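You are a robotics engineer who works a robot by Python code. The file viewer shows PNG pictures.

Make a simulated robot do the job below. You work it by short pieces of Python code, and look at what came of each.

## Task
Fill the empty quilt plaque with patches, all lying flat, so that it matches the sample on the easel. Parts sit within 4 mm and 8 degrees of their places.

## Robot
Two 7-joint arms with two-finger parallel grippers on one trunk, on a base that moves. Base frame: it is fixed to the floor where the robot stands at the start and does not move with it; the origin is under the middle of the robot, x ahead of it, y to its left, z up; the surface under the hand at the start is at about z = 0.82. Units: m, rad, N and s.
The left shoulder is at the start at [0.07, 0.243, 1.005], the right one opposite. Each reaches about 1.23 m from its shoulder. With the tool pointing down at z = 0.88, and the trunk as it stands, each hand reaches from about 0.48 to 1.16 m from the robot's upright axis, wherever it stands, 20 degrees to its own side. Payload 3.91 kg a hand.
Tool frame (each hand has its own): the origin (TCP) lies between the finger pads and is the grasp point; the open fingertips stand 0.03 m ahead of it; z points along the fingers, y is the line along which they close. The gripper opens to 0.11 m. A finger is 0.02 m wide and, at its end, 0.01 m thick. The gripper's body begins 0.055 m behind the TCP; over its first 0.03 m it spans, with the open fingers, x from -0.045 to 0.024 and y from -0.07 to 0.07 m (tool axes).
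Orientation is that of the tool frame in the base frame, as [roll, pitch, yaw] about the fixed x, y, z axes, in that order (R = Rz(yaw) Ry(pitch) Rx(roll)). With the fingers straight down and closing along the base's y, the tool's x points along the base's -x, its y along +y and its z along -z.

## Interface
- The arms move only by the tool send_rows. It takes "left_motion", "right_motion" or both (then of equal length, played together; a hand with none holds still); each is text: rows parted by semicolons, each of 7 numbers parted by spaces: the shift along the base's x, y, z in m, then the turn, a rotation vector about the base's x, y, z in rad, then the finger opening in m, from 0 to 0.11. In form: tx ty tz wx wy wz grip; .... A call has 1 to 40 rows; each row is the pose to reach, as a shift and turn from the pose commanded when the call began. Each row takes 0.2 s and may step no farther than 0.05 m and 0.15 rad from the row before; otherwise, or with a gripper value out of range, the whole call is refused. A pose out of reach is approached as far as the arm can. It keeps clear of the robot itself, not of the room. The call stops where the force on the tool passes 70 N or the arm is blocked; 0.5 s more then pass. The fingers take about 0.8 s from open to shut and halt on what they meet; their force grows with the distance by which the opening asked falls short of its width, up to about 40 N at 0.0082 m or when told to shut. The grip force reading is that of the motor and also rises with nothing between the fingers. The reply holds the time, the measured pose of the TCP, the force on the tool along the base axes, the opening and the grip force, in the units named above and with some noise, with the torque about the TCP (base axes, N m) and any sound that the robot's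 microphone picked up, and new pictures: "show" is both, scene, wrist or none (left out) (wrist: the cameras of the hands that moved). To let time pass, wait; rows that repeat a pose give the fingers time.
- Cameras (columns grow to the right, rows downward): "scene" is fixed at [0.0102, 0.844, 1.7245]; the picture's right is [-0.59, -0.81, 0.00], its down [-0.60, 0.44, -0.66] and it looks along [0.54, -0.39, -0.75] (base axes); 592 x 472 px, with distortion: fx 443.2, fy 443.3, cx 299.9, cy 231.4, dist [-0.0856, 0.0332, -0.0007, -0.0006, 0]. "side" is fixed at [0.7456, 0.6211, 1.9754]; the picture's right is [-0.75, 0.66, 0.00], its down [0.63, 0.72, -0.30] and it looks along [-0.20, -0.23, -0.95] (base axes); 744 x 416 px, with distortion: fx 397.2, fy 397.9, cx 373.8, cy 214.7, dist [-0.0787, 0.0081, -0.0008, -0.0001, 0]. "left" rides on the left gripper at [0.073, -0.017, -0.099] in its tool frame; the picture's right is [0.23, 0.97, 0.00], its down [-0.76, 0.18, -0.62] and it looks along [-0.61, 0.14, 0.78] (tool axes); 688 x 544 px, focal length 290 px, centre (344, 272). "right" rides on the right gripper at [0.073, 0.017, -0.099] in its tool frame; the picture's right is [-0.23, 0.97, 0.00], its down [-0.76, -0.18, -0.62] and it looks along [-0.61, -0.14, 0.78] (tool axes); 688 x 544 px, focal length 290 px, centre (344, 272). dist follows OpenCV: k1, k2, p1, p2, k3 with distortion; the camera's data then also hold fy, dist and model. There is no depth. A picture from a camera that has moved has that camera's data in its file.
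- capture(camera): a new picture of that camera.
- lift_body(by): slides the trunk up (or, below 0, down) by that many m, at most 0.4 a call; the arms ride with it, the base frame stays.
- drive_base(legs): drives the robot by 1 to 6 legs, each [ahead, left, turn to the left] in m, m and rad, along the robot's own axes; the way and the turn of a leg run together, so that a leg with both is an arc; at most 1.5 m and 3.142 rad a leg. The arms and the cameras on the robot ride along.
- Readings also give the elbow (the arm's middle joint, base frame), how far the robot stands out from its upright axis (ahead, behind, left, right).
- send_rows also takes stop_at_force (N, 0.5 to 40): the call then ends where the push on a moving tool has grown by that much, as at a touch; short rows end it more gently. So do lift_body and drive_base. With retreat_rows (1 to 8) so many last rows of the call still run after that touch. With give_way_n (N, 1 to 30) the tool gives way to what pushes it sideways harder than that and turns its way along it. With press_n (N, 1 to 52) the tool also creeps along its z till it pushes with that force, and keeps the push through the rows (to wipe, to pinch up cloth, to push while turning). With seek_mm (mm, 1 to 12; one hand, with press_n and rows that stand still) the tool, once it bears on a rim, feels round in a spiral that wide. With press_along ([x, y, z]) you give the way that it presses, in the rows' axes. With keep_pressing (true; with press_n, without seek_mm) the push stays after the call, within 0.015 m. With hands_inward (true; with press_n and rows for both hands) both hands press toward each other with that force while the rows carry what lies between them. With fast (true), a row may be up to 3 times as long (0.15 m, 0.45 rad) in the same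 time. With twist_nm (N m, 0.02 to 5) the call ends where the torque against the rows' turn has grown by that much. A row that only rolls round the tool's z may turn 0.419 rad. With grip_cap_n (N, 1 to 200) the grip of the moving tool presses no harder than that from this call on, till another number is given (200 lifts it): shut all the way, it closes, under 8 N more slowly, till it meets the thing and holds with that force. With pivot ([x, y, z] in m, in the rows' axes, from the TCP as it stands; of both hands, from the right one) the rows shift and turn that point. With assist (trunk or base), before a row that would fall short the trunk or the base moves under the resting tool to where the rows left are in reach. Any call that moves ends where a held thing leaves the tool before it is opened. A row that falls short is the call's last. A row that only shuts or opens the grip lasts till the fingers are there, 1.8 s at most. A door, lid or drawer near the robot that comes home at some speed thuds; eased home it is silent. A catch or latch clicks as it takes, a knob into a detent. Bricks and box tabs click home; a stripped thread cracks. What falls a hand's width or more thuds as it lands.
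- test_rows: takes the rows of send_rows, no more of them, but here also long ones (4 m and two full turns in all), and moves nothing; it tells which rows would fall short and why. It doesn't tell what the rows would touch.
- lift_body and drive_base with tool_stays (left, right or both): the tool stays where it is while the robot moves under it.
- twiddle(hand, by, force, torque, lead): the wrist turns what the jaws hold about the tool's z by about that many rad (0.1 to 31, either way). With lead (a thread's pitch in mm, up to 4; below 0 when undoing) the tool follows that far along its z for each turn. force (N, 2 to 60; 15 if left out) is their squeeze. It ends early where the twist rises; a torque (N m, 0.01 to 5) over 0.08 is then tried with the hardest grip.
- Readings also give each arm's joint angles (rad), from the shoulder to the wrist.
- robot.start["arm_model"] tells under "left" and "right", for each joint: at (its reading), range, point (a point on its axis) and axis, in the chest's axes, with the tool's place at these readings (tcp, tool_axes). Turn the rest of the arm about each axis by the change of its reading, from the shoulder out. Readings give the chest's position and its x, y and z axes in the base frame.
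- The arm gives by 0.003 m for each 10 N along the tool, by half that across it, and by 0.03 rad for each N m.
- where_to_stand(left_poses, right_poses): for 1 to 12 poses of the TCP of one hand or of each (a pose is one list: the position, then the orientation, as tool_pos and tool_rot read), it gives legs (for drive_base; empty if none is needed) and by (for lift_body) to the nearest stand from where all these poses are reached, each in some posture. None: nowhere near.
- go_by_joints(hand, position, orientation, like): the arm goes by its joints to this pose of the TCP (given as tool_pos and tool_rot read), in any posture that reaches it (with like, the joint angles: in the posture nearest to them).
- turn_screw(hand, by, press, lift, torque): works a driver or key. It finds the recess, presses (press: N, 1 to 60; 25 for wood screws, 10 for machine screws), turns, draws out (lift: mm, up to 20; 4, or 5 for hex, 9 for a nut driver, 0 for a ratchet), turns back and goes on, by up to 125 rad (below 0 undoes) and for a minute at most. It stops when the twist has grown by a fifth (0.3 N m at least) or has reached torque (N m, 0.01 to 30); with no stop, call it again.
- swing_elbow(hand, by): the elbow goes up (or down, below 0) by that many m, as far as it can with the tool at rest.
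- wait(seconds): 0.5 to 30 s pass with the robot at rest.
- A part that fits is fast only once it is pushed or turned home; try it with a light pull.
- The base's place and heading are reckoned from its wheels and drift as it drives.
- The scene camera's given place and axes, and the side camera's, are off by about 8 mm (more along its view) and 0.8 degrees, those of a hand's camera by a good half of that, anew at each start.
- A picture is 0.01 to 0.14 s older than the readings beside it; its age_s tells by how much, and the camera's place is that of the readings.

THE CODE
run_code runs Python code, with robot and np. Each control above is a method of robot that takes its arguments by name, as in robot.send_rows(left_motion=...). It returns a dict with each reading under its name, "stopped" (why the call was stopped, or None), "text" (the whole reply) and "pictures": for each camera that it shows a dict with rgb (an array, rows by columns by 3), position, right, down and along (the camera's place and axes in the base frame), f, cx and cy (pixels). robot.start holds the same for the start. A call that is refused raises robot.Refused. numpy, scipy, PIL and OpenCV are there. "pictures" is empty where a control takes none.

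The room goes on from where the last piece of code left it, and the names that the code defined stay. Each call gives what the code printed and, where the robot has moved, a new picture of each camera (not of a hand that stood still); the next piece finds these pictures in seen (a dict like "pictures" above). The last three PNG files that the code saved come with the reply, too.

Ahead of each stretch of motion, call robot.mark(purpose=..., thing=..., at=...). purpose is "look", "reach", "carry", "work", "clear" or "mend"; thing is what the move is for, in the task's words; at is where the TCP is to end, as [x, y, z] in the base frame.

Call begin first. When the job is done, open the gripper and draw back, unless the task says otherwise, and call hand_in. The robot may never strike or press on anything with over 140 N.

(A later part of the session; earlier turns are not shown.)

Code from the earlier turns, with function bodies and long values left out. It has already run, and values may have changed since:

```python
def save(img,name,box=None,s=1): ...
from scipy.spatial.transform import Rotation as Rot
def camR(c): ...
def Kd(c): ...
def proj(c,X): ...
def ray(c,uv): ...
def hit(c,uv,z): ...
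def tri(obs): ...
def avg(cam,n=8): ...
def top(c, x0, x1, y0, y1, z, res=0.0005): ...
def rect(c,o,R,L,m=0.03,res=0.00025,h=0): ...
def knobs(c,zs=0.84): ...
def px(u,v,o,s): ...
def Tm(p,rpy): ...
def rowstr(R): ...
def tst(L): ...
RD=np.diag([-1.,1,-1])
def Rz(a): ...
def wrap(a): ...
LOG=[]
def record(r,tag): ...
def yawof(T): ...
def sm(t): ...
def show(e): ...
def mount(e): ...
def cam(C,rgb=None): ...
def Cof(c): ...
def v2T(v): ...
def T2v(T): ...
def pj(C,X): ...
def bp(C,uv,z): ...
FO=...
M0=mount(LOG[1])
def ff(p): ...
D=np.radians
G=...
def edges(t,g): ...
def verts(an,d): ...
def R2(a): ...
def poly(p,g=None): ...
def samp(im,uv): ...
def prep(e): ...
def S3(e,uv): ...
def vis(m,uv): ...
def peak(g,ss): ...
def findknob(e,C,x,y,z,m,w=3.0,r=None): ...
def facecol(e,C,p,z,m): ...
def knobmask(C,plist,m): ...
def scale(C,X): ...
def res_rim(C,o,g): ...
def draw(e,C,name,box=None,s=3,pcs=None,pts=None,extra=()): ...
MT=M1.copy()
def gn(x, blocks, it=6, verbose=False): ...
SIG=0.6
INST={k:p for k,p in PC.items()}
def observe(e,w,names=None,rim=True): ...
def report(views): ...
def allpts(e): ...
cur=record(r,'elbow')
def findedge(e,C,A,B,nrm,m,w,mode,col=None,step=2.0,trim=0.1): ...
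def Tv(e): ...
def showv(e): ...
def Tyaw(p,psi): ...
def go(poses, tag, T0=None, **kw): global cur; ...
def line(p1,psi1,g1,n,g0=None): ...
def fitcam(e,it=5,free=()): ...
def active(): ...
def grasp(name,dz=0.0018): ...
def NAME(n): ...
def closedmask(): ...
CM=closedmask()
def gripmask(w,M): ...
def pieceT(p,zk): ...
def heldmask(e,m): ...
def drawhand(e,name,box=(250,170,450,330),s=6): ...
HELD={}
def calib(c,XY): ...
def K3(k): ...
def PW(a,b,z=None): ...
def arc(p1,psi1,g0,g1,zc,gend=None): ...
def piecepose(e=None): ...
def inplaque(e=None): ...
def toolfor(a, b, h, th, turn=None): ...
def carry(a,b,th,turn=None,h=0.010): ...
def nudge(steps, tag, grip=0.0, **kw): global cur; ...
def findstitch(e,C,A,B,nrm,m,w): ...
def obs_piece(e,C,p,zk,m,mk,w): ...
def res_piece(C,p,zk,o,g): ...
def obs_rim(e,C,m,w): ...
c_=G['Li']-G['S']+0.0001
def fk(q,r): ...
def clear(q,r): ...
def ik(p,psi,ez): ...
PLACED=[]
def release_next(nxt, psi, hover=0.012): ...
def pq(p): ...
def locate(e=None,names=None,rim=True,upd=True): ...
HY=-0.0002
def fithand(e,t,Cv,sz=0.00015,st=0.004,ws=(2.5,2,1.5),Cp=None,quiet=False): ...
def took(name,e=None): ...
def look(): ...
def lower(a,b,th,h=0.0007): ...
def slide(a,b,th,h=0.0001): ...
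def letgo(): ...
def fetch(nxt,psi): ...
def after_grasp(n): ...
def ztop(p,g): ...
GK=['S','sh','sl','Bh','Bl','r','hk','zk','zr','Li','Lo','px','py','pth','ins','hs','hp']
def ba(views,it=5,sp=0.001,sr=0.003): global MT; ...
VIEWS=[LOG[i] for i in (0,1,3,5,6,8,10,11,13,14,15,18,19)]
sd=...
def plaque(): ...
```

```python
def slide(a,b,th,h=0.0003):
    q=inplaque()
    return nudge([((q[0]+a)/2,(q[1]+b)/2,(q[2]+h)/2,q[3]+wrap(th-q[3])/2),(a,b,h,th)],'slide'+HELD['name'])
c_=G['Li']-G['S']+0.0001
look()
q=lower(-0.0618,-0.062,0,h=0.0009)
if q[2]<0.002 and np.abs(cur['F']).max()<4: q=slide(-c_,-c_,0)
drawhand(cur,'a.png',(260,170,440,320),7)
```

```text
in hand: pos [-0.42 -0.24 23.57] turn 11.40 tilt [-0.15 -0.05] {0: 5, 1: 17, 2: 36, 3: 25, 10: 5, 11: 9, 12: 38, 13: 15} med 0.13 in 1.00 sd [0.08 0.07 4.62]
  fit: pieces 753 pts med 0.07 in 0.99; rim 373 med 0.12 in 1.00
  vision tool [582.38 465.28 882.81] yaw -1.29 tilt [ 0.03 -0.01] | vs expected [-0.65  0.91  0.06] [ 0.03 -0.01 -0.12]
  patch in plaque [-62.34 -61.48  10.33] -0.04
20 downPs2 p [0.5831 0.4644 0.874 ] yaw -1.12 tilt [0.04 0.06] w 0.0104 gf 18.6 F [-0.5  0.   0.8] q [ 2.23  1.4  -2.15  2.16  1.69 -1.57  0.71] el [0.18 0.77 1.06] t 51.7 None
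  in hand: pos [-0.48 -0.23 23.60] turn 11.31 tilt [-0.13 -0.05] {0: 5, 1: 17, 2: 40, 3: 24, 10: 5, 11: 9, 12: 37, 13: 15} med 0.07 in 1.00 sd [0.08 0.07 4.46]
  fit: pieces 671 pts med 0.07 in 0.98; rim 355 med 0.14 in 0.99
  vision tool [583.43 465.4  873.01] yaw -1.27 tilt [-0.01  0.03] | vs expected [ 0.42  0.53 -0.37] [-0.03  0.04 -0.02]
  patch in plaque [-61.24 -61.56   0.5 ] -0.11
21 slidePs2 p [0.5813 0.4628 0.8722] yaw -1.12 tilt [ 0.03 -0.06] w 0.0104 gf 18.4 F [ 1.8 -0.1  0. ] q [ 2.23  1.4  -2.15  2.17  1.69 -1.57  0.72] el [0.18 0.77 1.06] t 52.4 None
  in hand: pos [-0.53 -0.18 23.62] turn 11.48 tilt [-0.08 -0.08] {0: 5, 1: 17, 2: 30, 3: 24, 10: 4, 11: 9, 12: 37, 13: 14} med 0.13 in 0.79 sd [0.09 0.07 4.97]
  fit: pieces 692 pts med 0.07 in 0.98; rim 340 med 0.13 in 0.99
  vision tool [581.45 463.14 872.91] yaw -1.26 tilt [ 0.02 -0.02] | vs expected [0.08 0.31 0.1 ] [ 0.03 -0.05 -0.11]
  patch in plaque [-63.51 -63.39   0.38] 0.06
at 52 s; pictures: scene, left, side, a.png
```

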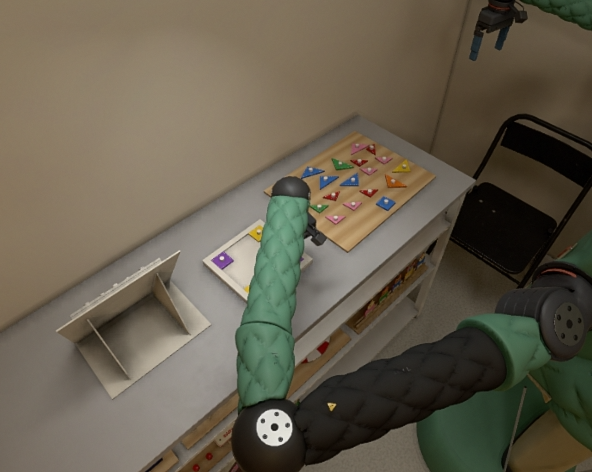

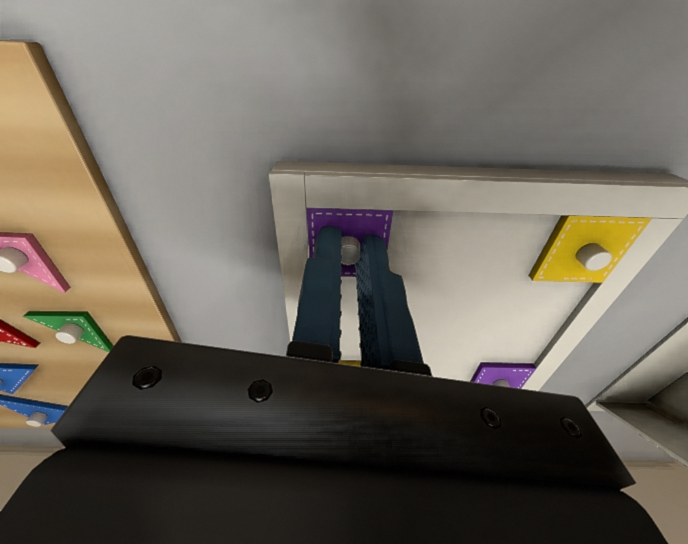

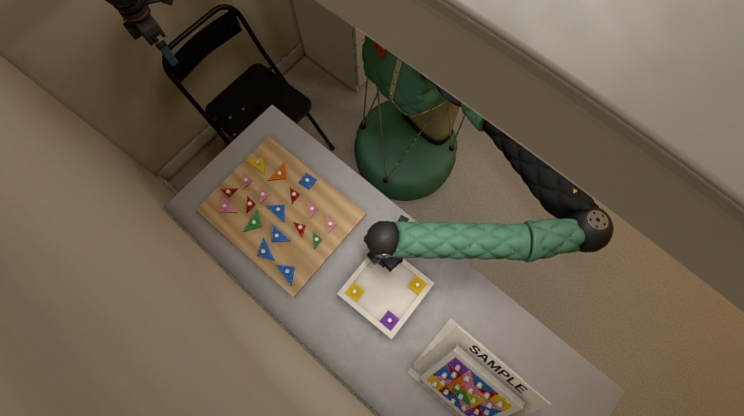

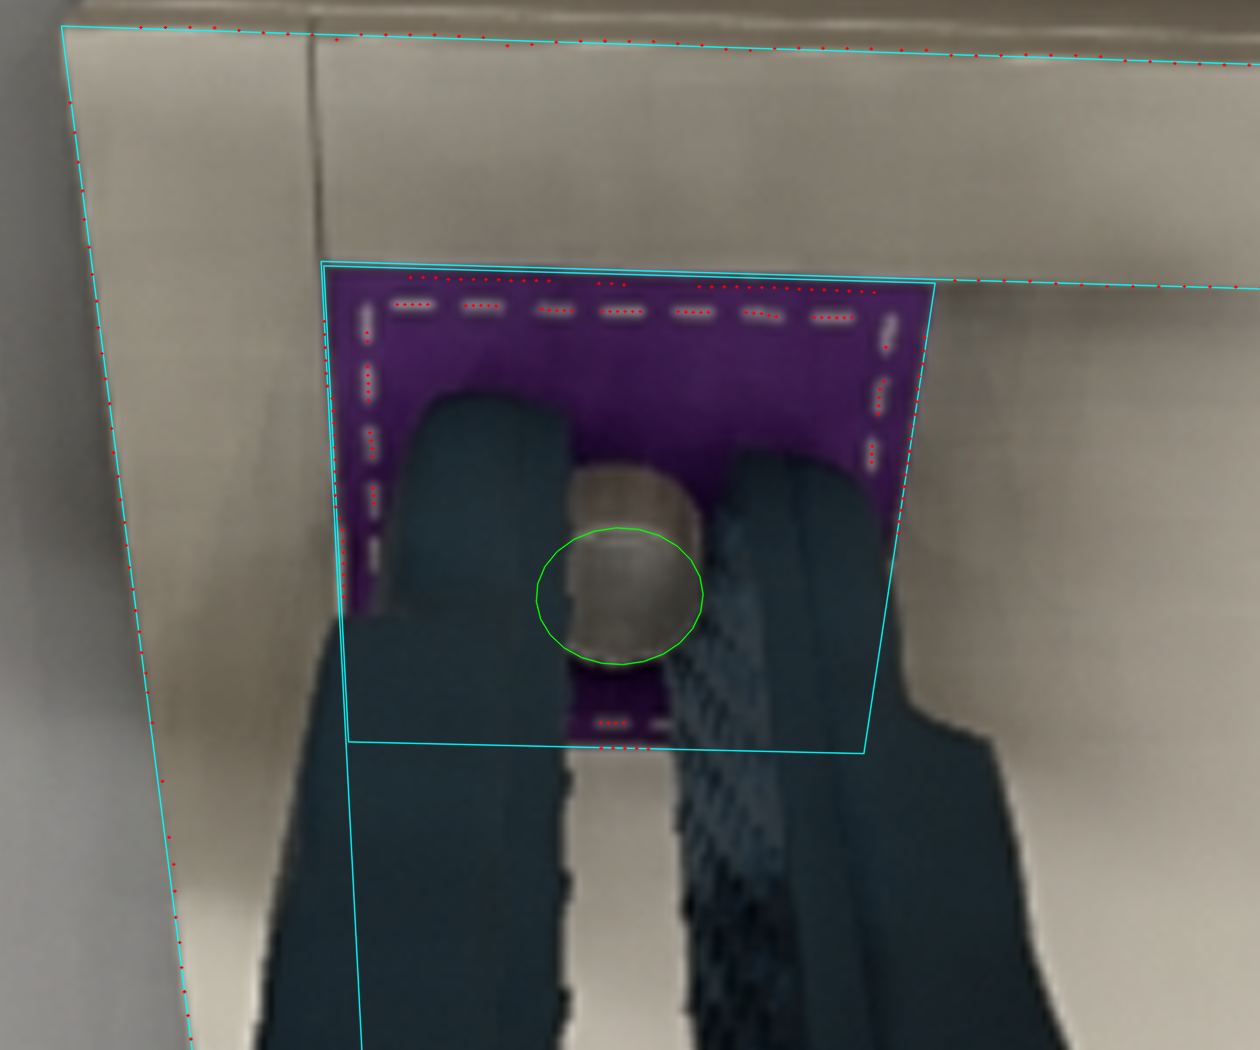

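```python
def inside(V,q):
    d=np.roll(V,-1,0)-V; r_=q-V; return ((d[:,0]*r_[:,1]-d[:,1]*r_[:,0])>0).all() or ((d[:,0]*r_[:,1]-d[:,1]*r_[:,0])<0).all()
def free_edges(p,others):
    V=poly(p); an,_=edges(p['t'],G); out=[]
    for i in range(len(V)):
        n=np.array([np.cos(an[i]+p['th']),np.sin(an[i]+p['th'])]); ok=True
        for t in(.25,.75):
            q=V[i]+t*(V[(i+1)%len(V)]-V[i])+0.005*n
            if np.abs(R2(-G['pth'])@(q-[G['px'],G['py']])).max()>G['Li'] or any(inside(poly(o),q) for o in others): ok=False
        if ok: out.append(i)
    return out
def heldworld(e):
    P,th=piecepose(e); return dict(t=e['held'][0],x=P[0,3],y=P[1,3],th=th),P[2,3]
_obs=observe
def observe(e,w,names=None,rim=True):
    _obs(e,w,names,rim)
    pl=[INST[k] for k in e['names'] if INST[k]['where']=='plaque']
    if e.get('held') is not None and piecepose(e)[0][2,3]-G['hk']-G['zr']<0.005: pl=pl+[heldworld(e)[0]]
    for k in list(e['obs']):
        if INST[k]['where']=='plaque':
            fe=free_edges(INST[k],pl); e['obs'][k]={j:q for j,q in e['obs'][k].items() if j=='k' or j>=10 or j in fe}
            if not e['obs'][k]: del e['obs'][k]
def fithand(e,t,Cv,sz=0.00015,st=0.004,ws=(2.5,2,1.5),Cp=None,quiet=False,use=None,sxy=0.0007,sth=0.03):
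    p=dict(t=t,x=0,y=0,th=0); Cp=Cv.copy() if Cp is None else Cp
    for w in ws:
        mk=knobmask(Cv,[(p,0.0)],CM); o=obs_piece(e,Cv,p,0.0,CM,mk,w); o.pop('k',None)
        if use is not None: o={j:q for j,q in o.items() if j>=10 or j in use}
        Cb=Cv.copy()
        def pri(v):
            d=T2v(v2T(v[:6])@Cb@np.linalg.inv(Cp)); H=MT@np.linalg.inv(v2T(v[:6])@Cb)
            return np.r_[d/[sxy,sxy,sz,st,st,sth],(H[1,3]-HY)/0.0002]
        x,cov=gn(np.zeros(6),[(range(6),pri,None),(range(6),lambda v:(res_piece(v2T(v[:6])@Cb,p,0.0,o,G))/SIG,0.6 if w<2.2 else 1.2)],6)
        Cv=v2T(x[:6])@Cb
    rs=res_piece(Cv,p,0.0,o,G); e['hobs']=o
    H=MT@np.linalg.inv(Cv); Hd=RD@H[:3,:3]
    if not quiet: print('  in hand: pos [%.2f %.2f %.2f]'%tuple(H[:3,3]*1e3),'turn %.2f'%np.degrees(np.arctan2(Hd[1,0],Hd[0,0])),'tilt',np.degrees(Hd[:2,2]).round(2),{k:len(v) for k,v in o.items()},'med %.2f in %.2f'%(np.median(np.abs(rs)),np.mean(np.abs(rs)<.6)),'sd',(np.sqrt(np.diag(cov))[[0,1,5]]*1e3).round(2))
    return Cv
def look():
    cur['held']=(HELD['t'],HELD['Cv']); p,z=heldworld(cur); use=None
    if z-G['hk']-G['zr']<0.005: use=free_edges(p,[INST[k] for k in PLACED])
    cur['held']=(HELD['t'],fithand(cur,HELD['t'],HELD['Cv'],ws=(2,1.5),Cp=HELD['Cv0'],use=use,sxy=0.0003,sth=0.012)); HELD['Cv']=cur['held'][1]
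    locate(); q=inplaque(); print('  patch in plaque',(q[:3]*1e3).round(2),'%.2f'%np.degrees(q[3])); return q
def gaps(p):
    # least gap (mm) from each side of p to the walls and the laid patches
    V=poly(p); Q=(V-[G['px'],G['py']])@R2(G['pth']); out={'wall':round(float(G['Li']-np.abs(Q).max())*1e3,2)}
    for k in PLACED:
        o=INST[k]; W=poly(o); best=-1
        for a,B in((p,W),(o,V)):
            an,d=edges(a['t'],G); n=np.c_[np.cos(an+a['th']),np.sin(an+a['th'])]
            best=max(best,(((B-[a['x'],a['y']])@n.T).min(0)-d).max())
        if best<0.004 and o is not p: out[k]=round(float(best)*1e3,2)
    return out
def at(t,a,b,th): w=PW(a,b); return dict(t=t,x=w[0],y=w[1],th=th+G['pth'])
def gnow(): g=gaps(heldworld(cur)[0]); print('  gaps',g); return g
fetch('bl4',0.0)
b_=G['Li']-G['Bh']+0.0001
carry(b_-0.002,0.0,np.pi); gnow()
drawhand(cur,'a.png',(130,80,600,340),3.3)
```

```text
22 graspbl4 p [0.7222 0.1416 0.8642] yaw 0.21 tilt [0.21 0.06] w 0.0107 gf 13.7 F [-1.1  1.1  0.1] q [ 2.04  0.69 -2.06  1.93  1.85 -1.29  1.12] el [0.47 0.56 1.19] t 58.5 None
  fit: pieces 2036 pts med 0.08 in 0.99; rim 0 med 0.00 in 0.00
  vision tool [722.74 142.47 864.37] yaw 0.02 tilt [0.19 0.15] | vs expected [-1.11 -0.2  -0.03] [0.19 0.15 0.02]
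  in hand: pos [-1.04 -0.13 23.27] turn -171.59 tilt [-0.18  0.21] {0: 36, 1: 9, 2: 34, 10: 29, 11: 12, 12: 28} med 0.06 in 1.00 sd [0.09 0.06 2.56]
23 overbl4 p [0.6964 0.5469 0.8819] yaw 2.15 tilt [-0.08 -0.18] w 0.0107 gf 13.1 F [-0.3  0.6  0.2] q [ 2.18  1.28 -2.15  1.83  1.72 -1.52  0.53] el [0.23 0.75 1.09] t 62.5 None
  in hand: pos [-1.06 -0.16 23.26] turn -171.64 tilt [-0.19  0.21] {0: 35, 1: 9, 2: 34, 10: 29, 11: 12, 12: 27} med 0.09 in 0.99 sd [0.09 0.06 2.52]
  fit: pieces 489 pts med 0.07 in 1.00; rim 402 med 0.09 in 0.99
  vision tool [697.07 546.7  882.41] yaw 1.90 tilt [-0.17 -0.15] | vs expected [ 0.54 -1.47  0.23] [-0.17 -0.15  0.15]
   Ps1* now [63.29 63.32 -0.38] moved [0.06 -0.07 -0.35]
  patch in plaque [65.62 -1.64 10.25] -179.90
  gaps {'wall': 1.48, 'Ys1*': -0.19, 'Ps1*': 2.64}
at 63 s; pictures: scene, left, side, a.png
```

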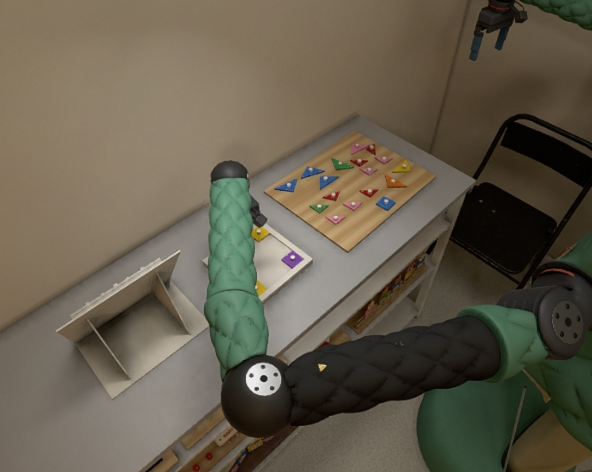

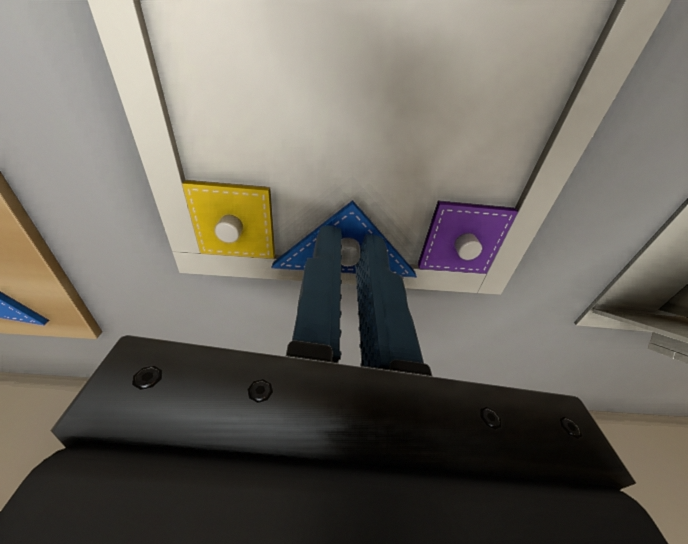

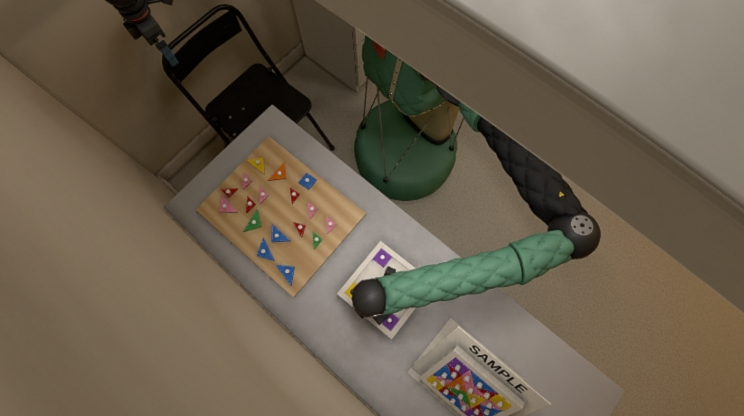

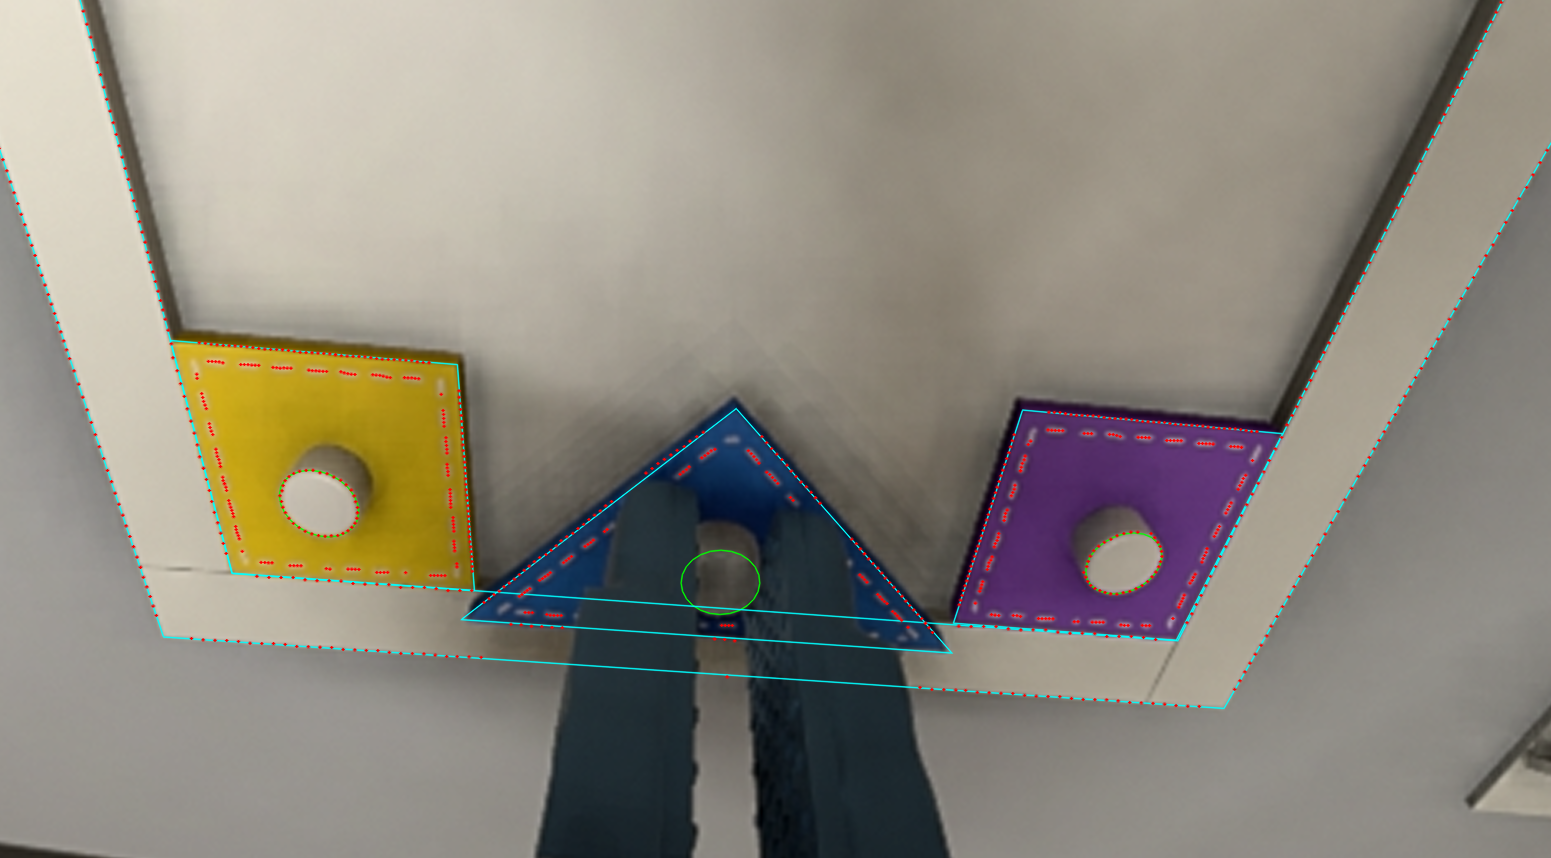

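```python
def seat(a,b,th,off,h=0.0009):
    q=lower(a+off[0],b+off[1],th,h=h); gnow()
    if q[2]<0.002 and np.abs(cur['F']).max()<4:
        q=slide(a,b,th); gnow(); return q
    print('NOT DOWN')
seat(b_,-0.0001,np.pi,(-0.0016,0.0002))
drawhand(cur,'a.png',(240,170,460,320),6)
```

```text
24 downbl4 p [0.6967 0.5497 0.8709] yaw 2.15 tilt [-0.08 -0.18] w 0.0107 gf 13.6 F [ 0.6 -0.2  3.7] q [ 2.1   1.3  -2.09  1.83  1.7  -1.52  0.53] el [0.23 0.75 1.08] t 63.6 None
  in hand: pos [-1.09 -0.16 23.28] turn -171.65 tilt [-0.14  0.21] {0: 35, 2: 34, 10: 29, 11: 12, 12: 26} med 0.06 in 1.00 sd [0.09 0.06 2.56]
  fit: pieces 479 pts med 0.06 in 1.00; rim 415 med 0.10 in 0.99
  vision tool [697.07 549.57 872.37] yaw 1.90 tilt [-0.16 -0.14] | vs expected [ 0.24  1.15 -0.69] [0.01 0.01 0.1 ]
  patch in plaque [66.14  1.18  0.19] -179.91
  gaps {'wall': 0.97, 'Ys1*': 2.64, 'Ps1*': -0.18}
25 slidebl4 p [0.6992 0.5478 0.8717] yaw 2.15 tilt [-0.09 -0.06] w 0.0107 gf 13.7 F [ 0.6 -0.1 -0.5] q [ 2.1   1.3  -2.08  1.83  1.7  -1.52  0.53] el [0.23 0.75 1.08] t 64.2 None
  in hand: pos [-1.09 -0.16 23.28] turn -171.66 tilt [-0.13  0.2 ] {0: 35, 2: 34, 10: 29, 11: 12, 12: 26} med 0.06 in 1.00 sd [0.09 0.06 2.56]
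  fit: pieces 500 pts med 0.06 in 1.00; rim 412 med 0.10 in 0.99
  vision tool [697.93 548.09 872.13] yaw 1.91 tilt [-0.17 -0.12] | vs expected [-0.48 -0.42 -0.36] [-0.01  0.02  0.11]
  patch in plaque [ 6.672e+01 -4.300e-01 -6.000e-02] -179.91
  gaps {'wall': 0.39, 'Ys1*': 1.0, 'Ps1*': 1.38}
at 64 s; pictures: scene, left, side, a.png
```

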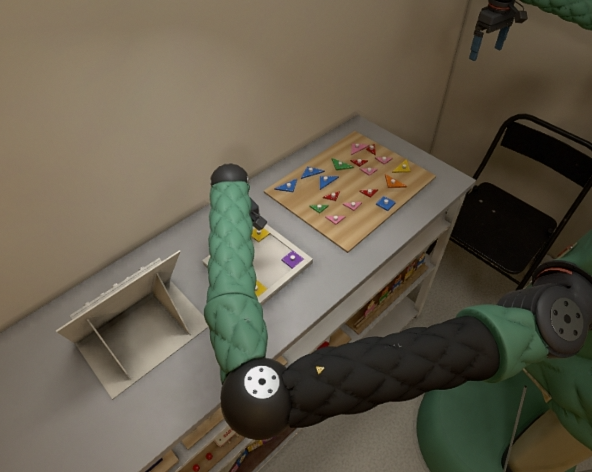

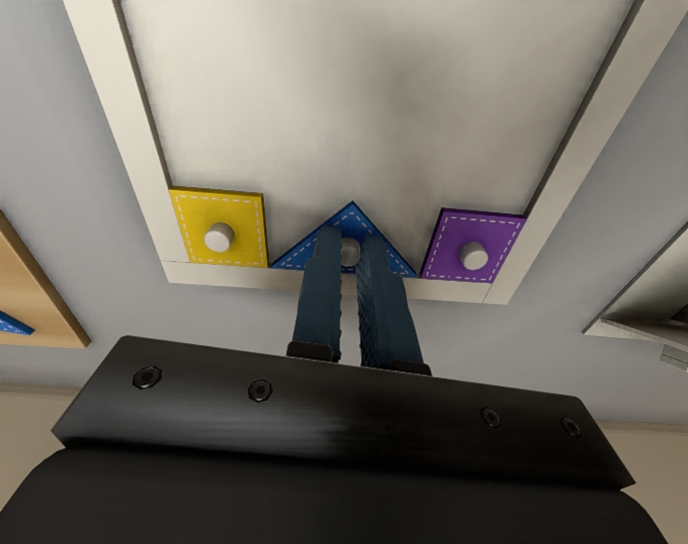

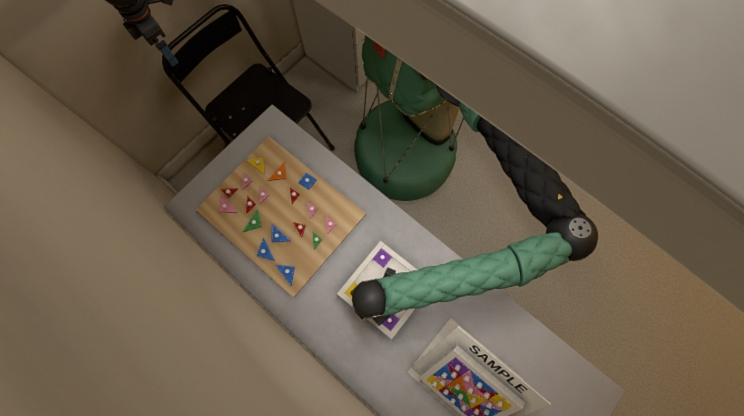

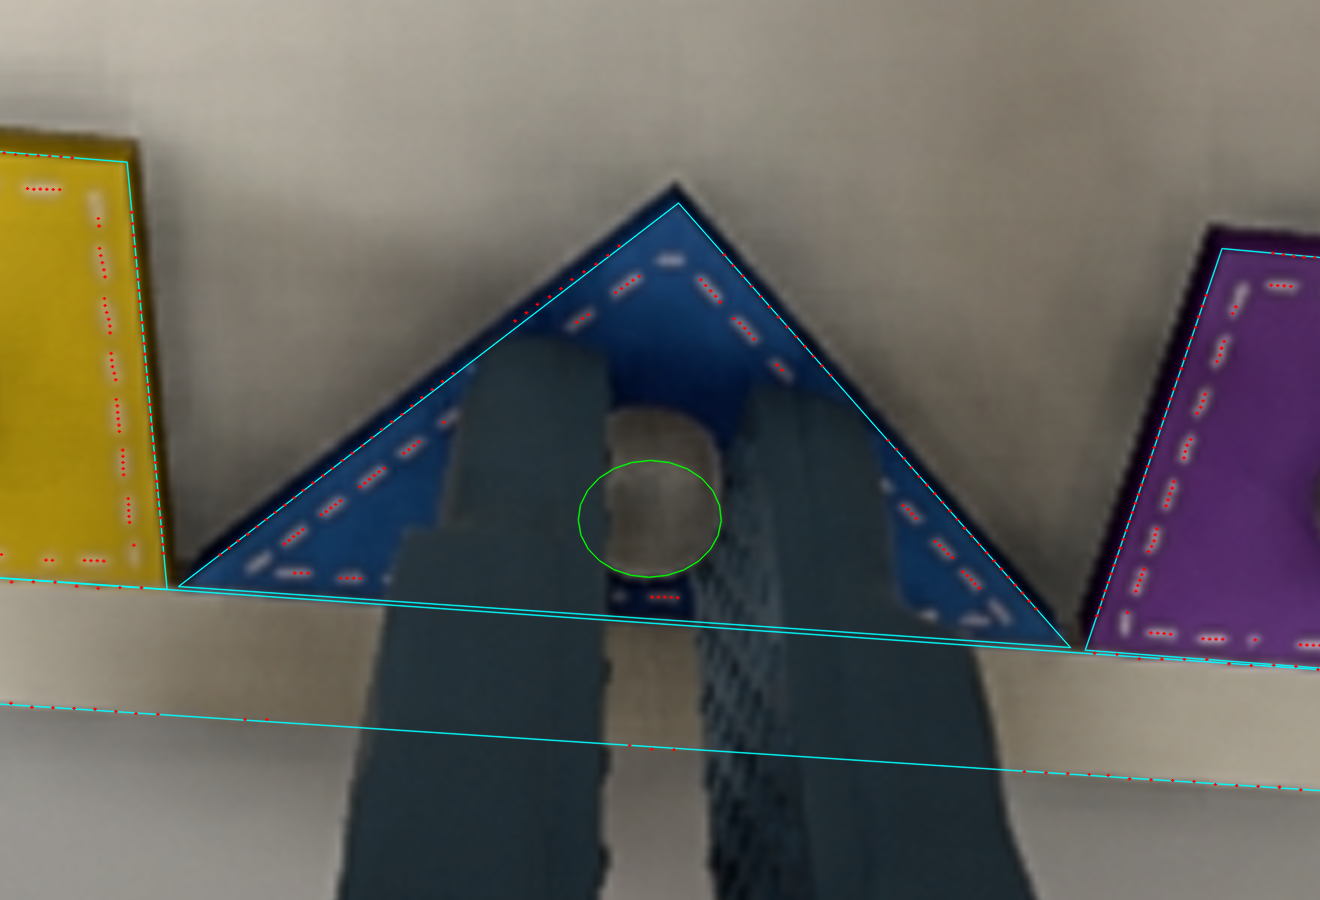

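```python
np.set_printoptions(suppress=True)
b_=G['Li']-G['Bh']+0.0003
q=nudge([(b_,-0.0002,0.0001,np.pi)],'snug'); g=gnow()
if g['wall']<0.3:
    fetch('bl3',0.0)
    carry(-b_+0.002,0.0008,0.0); gnow()
    drawhand(cur,'a.png',(130,80,600,340),3.3)
```

```text
26 snug p [0.6997 0.5483 0.8718] yaw 1.47 tilt [-0.26  0.05] w 0.0107 gf 13.7 F [-0.9 -0.6 -0.9] q [ 2.1   1.29 -2.08  1.83  1.7  -1.53  0.52] el [0.23 0.75 1.08] t 64.7 None
  in hand: pos [-1.06 -0.17 23.27] turn -171.36 tilt [-0.14  0.21] {0: 35, 2: 33, 10: 30, 11: 11, 12: 25} med 0.06 in 1.00 sd [0.09 0.06 2.56]
  fit: pieces 508 pts med 0.06 in 1.00; rim 414 med 0.10 in 1.00
  vision tool [698.52 548.59 872.19] yaw 1.41 tilt [-0.26  0.  ] | vs expected [-0.11  0.15 -0.1 ] [-0.09  0.12 -0.41]
  patch in plaque [67.3  -0.08  0.01] 179.89
  gaps {'wall': -0.2, 'Ys1*': 1.32, 'Ps1*': 1.27}
27 graspbl3 p [0.777  0.206  0.8658] yaw -0.03 tilt [-0.15 -0.11] w 0.0107 gf 20.0 F [ 0.5 -0.3  1.2] q [ 1.98  0.76 -2.01  1.82  1.82 -1.35  0.97] el [0.46 0.59 1.16] t 70.9 None
  fit: pieces 1475 pts med 0.08 in 0.99; rim 0 med 0.00 in 0.00
  vision tool [776.05 206.6  864.71] yaw -0.01 tilt [-0.09 -0.08] | vs expected [-0.41  0.56  0.31] [-0.09 -0.08 -0.01]
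  in hand: pos [0.20 -0.19 23.65] turn 8.58 tilt [ 0.04 -0.09] {0: 20, 1: 40, 2: 23, 10: 18, 11: 66, 12: 20} med 0.08 in 1.00 sd [0.08 0.09 2.8 ]
28 overbl3 p [0.5697 0.5257 0.8821] yaw 1.87 tilt [-0.04  0.11] w 0.0107 gf 20.2 F [0.1 0.5 0.5] q [ 2.16  1.51 -2.03  2.13  1.66 -1.66  0.65] el [0.13 0.78 1.03] t 74.8 None
  in hand: pos [0.23 -0.20 23.62] turn 8.56 tilt [ 0.  -0.1] {0: 20, 1: 38, 2: 22, 10: 20, 11: 65, 12: 20} med 0.08 in 0.99 sd [0.08 0.09 2.72]
  fit: pieces 512 pts med 0.09 in 0.99; rim 402 med 0.09 in 1.00
  vision tool [570.06 525.4  882.95] yaw 1.88 tilt [-0.04  0.06] | vs expected [ 1.13 -0.59  0.39] [-0.04  0.06  0.31]
   Ps2* now [-63.57 -63.61 -0.05] moved [-0.07 -0.22 -0.12]
  patch in plaque [-64.52   0.    10.42] 0.28
  gaps {'wall': 2.45, 'Ys2*': 1.43, 'Ps2*': 1.35}
at 75 s; pictures: scene, left, side, a.png
```

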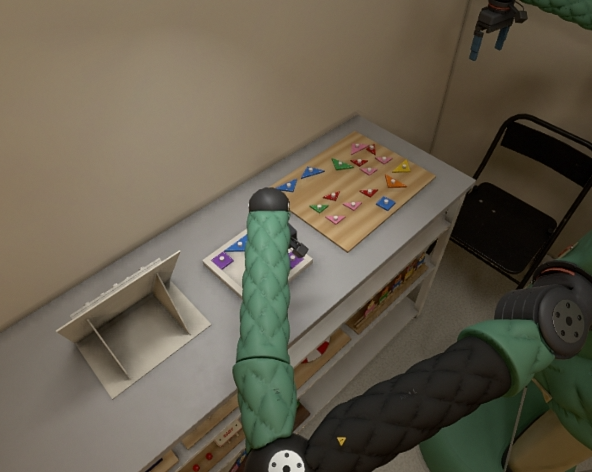

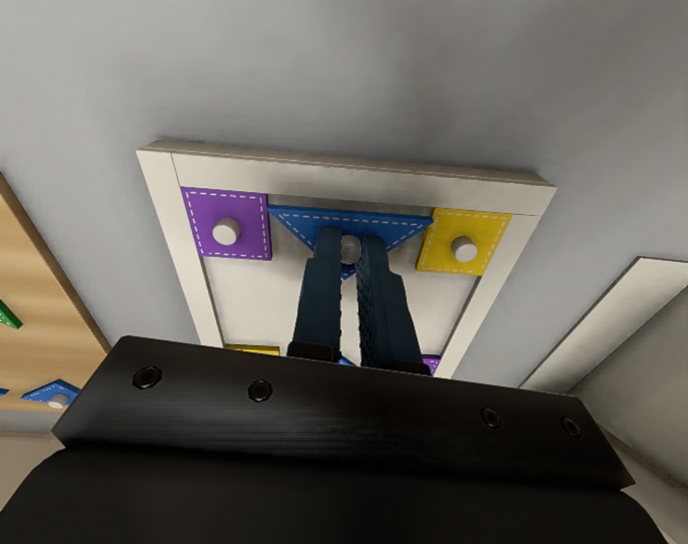

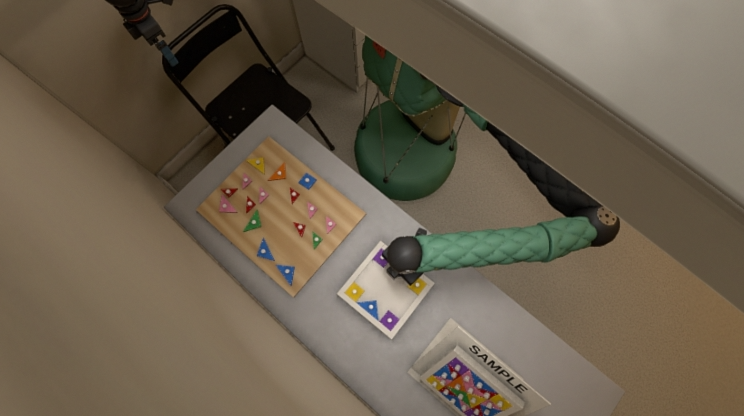

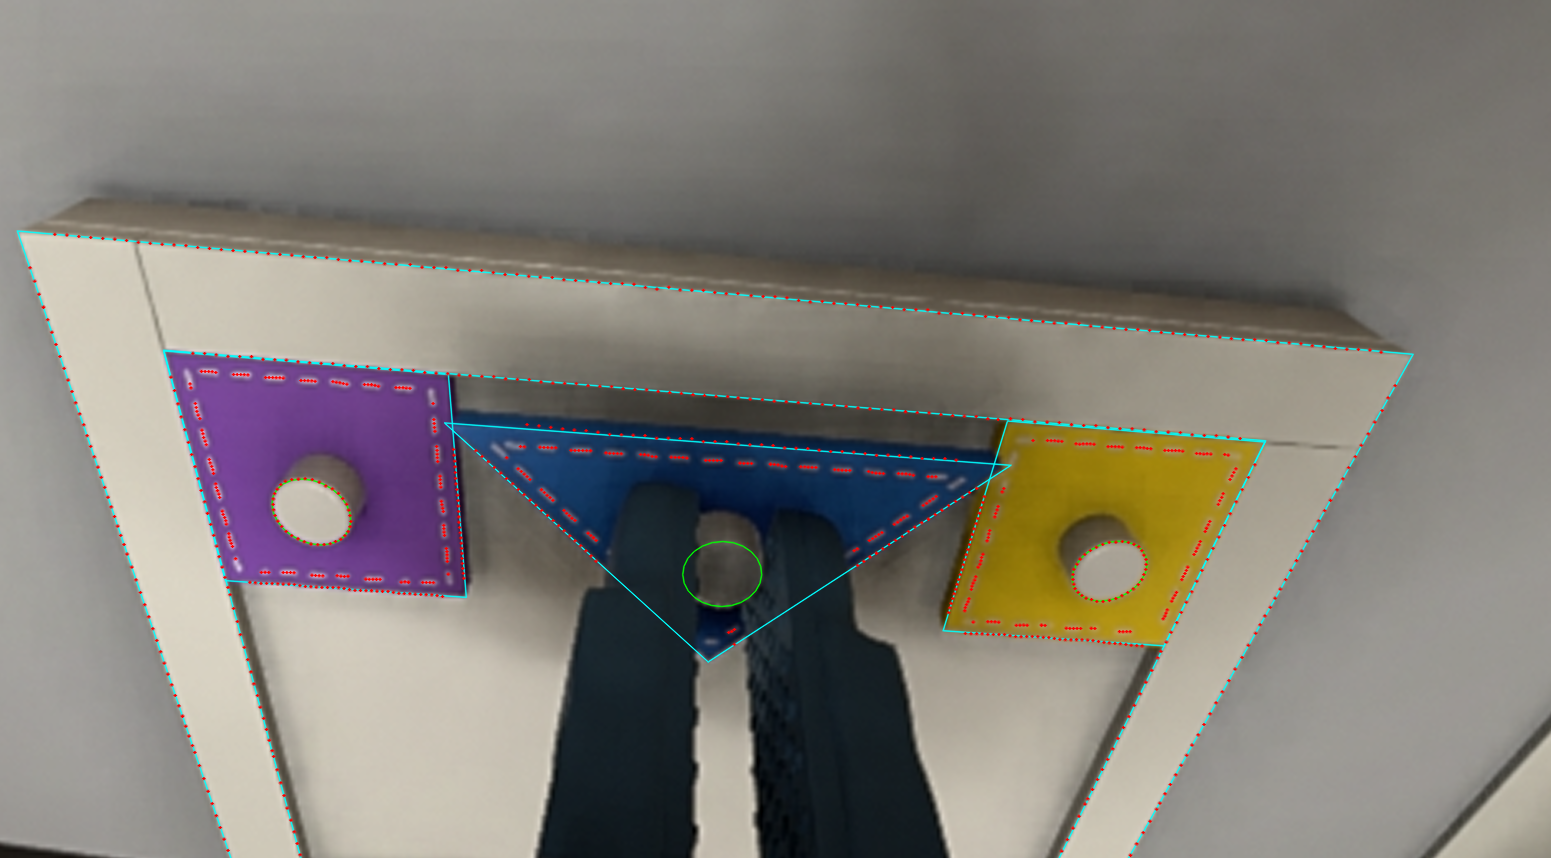

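```python
def lower(a,b,th,h=0.0009):
    q=inplaque(); er=(Tv(cur)[:3,3]-cur['Tx'][:3,3]); ea=R2(-G['pth'])@er[:2]*0.35; a+=ea[0]; b+=ea[1]; h+=0.35*er[2]
    return nudge([(a,b,max(q[2]-0.003,0.0062),th),(a,b,0.003,th),(a,b,h,th)],'down'+HELD['name'])
def slide(a,b,th,h=0.0003):
    q=inplaque()
    return nudge([((q[0]+a)/2,(q[1]+b)/2,(q[2]+h)/2,q[3]+wrap(th-q[3])/2),(a,b,h,th)],'slide'+HELD['name'])
seat(-b_,0.0,0.0,(0.002,0.0))
drawhand(cur,'a.png',(240,170,460,320),6)
```

```text
29 downbl3 p [0.569  0.5237 0.8731] yaw 1.41 tilt [-0.04  0.23] w 0.0107 gf 19.5 F [0.5 0.  0. ] q [ 2.14  1.51 -2.04  2.13  1.66 -1.64  0.64] el [0.13 0.78 1.03] t 75.9 None
  in hand: pos [0.18 -0.19 23.65] turn 8.56 tilt [ 0.03 -0.09] {0: 20, 2: 22, 10: 20, 11: 66, 12: 20} med 0.07 in 1.00 sd [0.08 0.09 2.78]
  fit: pieces 512 pts med 0.09 in 0.98; rim 357 med 0.07 in 1.00
  vision tool [569.6  524.4  873.67] yaw 1.39 tilt [-0.11  0.11] | vs expected [ 0.09 -0.63  0.1 ] [-0.07  0.05 -0.21]
  patch in plaque [-65.13  -0.92   1.11] -0.20
  gaps {'wall': 1.9, 'Ys2*': 2.19, 'Ps2*': 0.55}
30 slidebl3 p [0.5683 0.525  0.8737] yaw 1.58 tilt [-0.09  0.11] w 0.0107 gf 19.8 F [2.  0.3 0.5] q [ 2.14  1.52 -2.03  2.13  1.65 -1.64  0.64] el [0.13 0.78 1.03] t 76.5 None
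  in hand: pos [0.15 -0.20 23.65] turn 8.88 tilt [ 0.04 -0.06] {0: 20, 2: 22, 10: 20, 11: 66, 12: 20} med 0.08 in 1.00 sd [0.08 0.09 2.79]
  fit: pieces 506 pts med 0.08 in 0.99; rim 350 med 0.08 in 1.00
  vision tool [567.49 525.3  873.  ] yaw 1.44 tilt [-0.1 -0. ] | vs expected [0.37 0.42 0.14] [ 0.   -0.11 -0.15]
  patch in plaque [-66.96   0.32   0.43] 0.17
  gaps {'wall': 0.09, 'Ys2*': 1.05, 'Ps2*': 1.67}
at 77 s; pictures: scene, left, side, a.png
```

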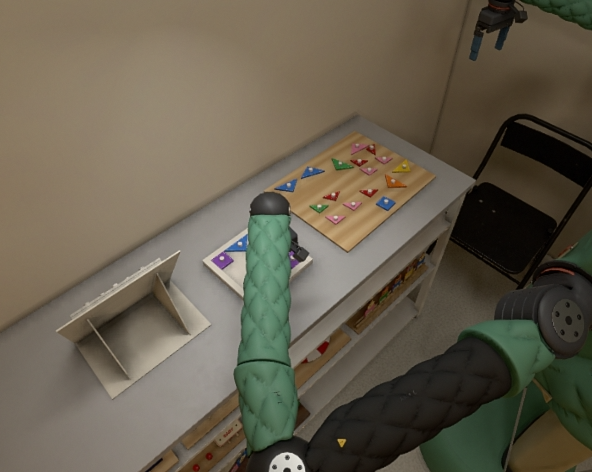

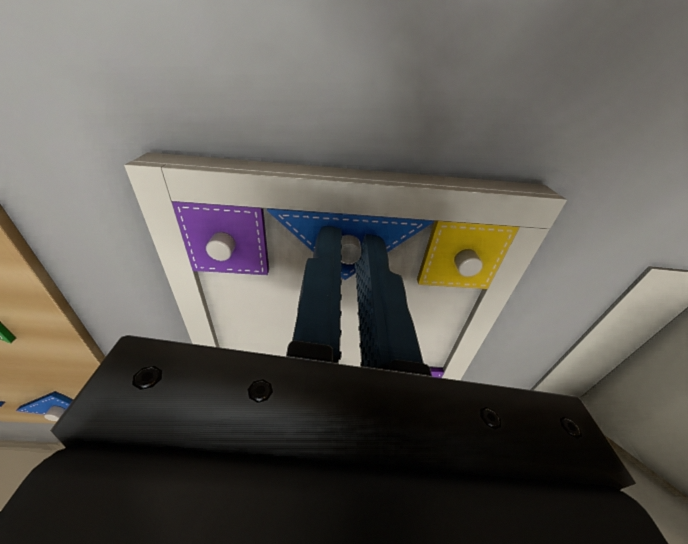

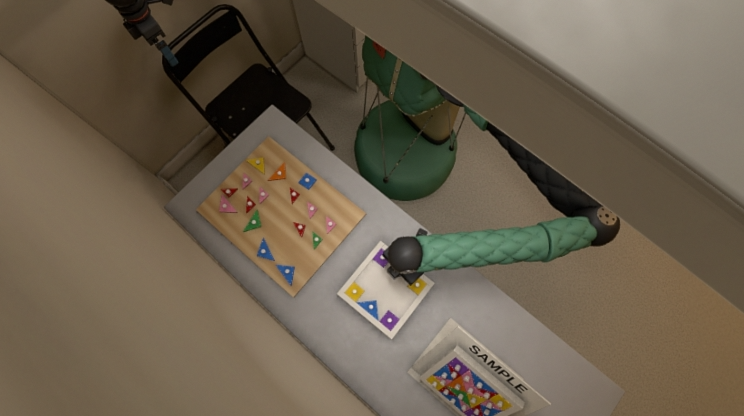

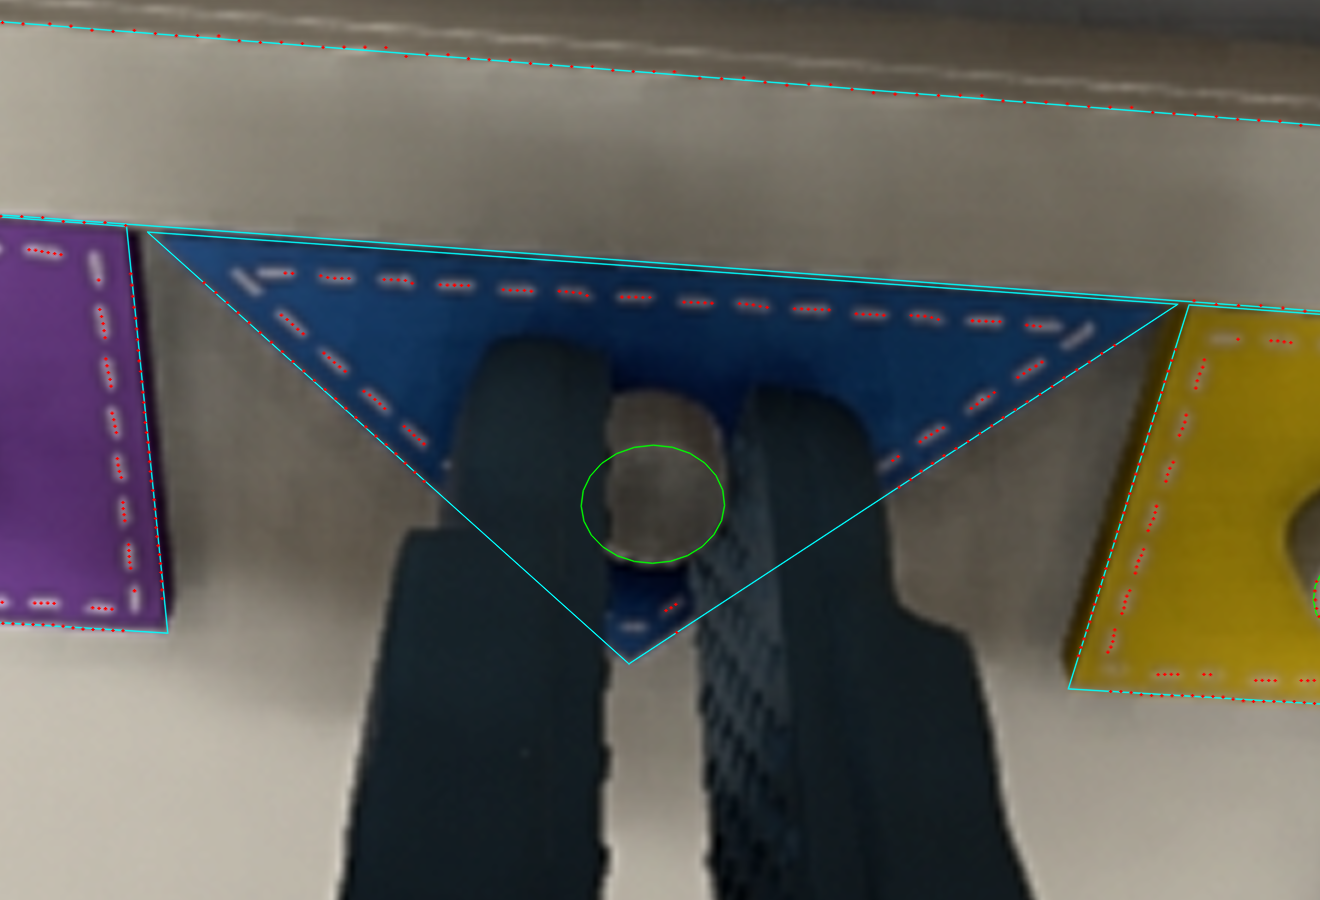

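```python
fetch('bl1',D(45))
carry(0.0,-b_+0.0028,np.pi/2); gnow()
drawhand(cur,'a.png',(130,60,600,360),3.3)
```

```text
31 graspbl1 p [0.8163 0.3119 0.8624] yaw 45.24 tilt [0.31 0.23] w 0.0108 gf 13.5 F [-0.1 -0.3  0.6] q [ 2.    0.84 -2.06  1.7   1.82 -1.38  1.55] el [0.43 0.63 1.15] t 82.2 None
  fit: pieces 494 pts med 0.08 in 0.99; rim 132 med 0.16 in 0.96
  vision tool [815.27 312.85 863.85] yaw 45.19 tilt [0.38 0.13] | vs expected [-2.07  0.68 -0.55] [0.38 0.13 0.19]
  in hand: pos [-2.18 -0.11 22.76] turn 132.51 tilt [0.16 0.35] {0: 40, 1: 20, 10: 48, 11: 25} med 0.07 in 1.00 sd [0.09 0.09 2.65]
32 overbl1 p [0.6447 0.474  0.8821] yaw -32.00 tilt [-0.03  0.56] w 0.0108 gf 14.0 F [-0.2 -0.1  0.2] q [ 2.1   1.31 -2.04  2.02  1.71 -1.56  0.12] el [0.22 0.76 1.08] t 86.3 None
  in hand: pos [-2.19 -0.12 22.76] turn 132.44 tilt [0.15 0.34] {0: 40, 1: 20, 10: 48, 11: 27} med 0.14 in 1.00 sd [0.09 0.09 2.75]
  fit: pieces 1216 pts med 0.07 in 0.99; rim 365 med 0.06 in 1.00
  vision tool [645.18 473.56 880.96] yaw -32.18 tilt [-0.12  0.54] | vs expected [ 2.23 -0.59 -0.71] [-0.11  0.54  0.18]
   bl3* now [-67.06 0.51 -0.03] moved [-0.10 0.19 -0.20]
  patch in plaque [  1.88 -65.67   9.28] 90.11
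  gaps {'wall': 1.43, 'Ys1*': -0.59, 'Ps2*': 3.3}
at 86 s; pictures: scene, left, side, a.png
```

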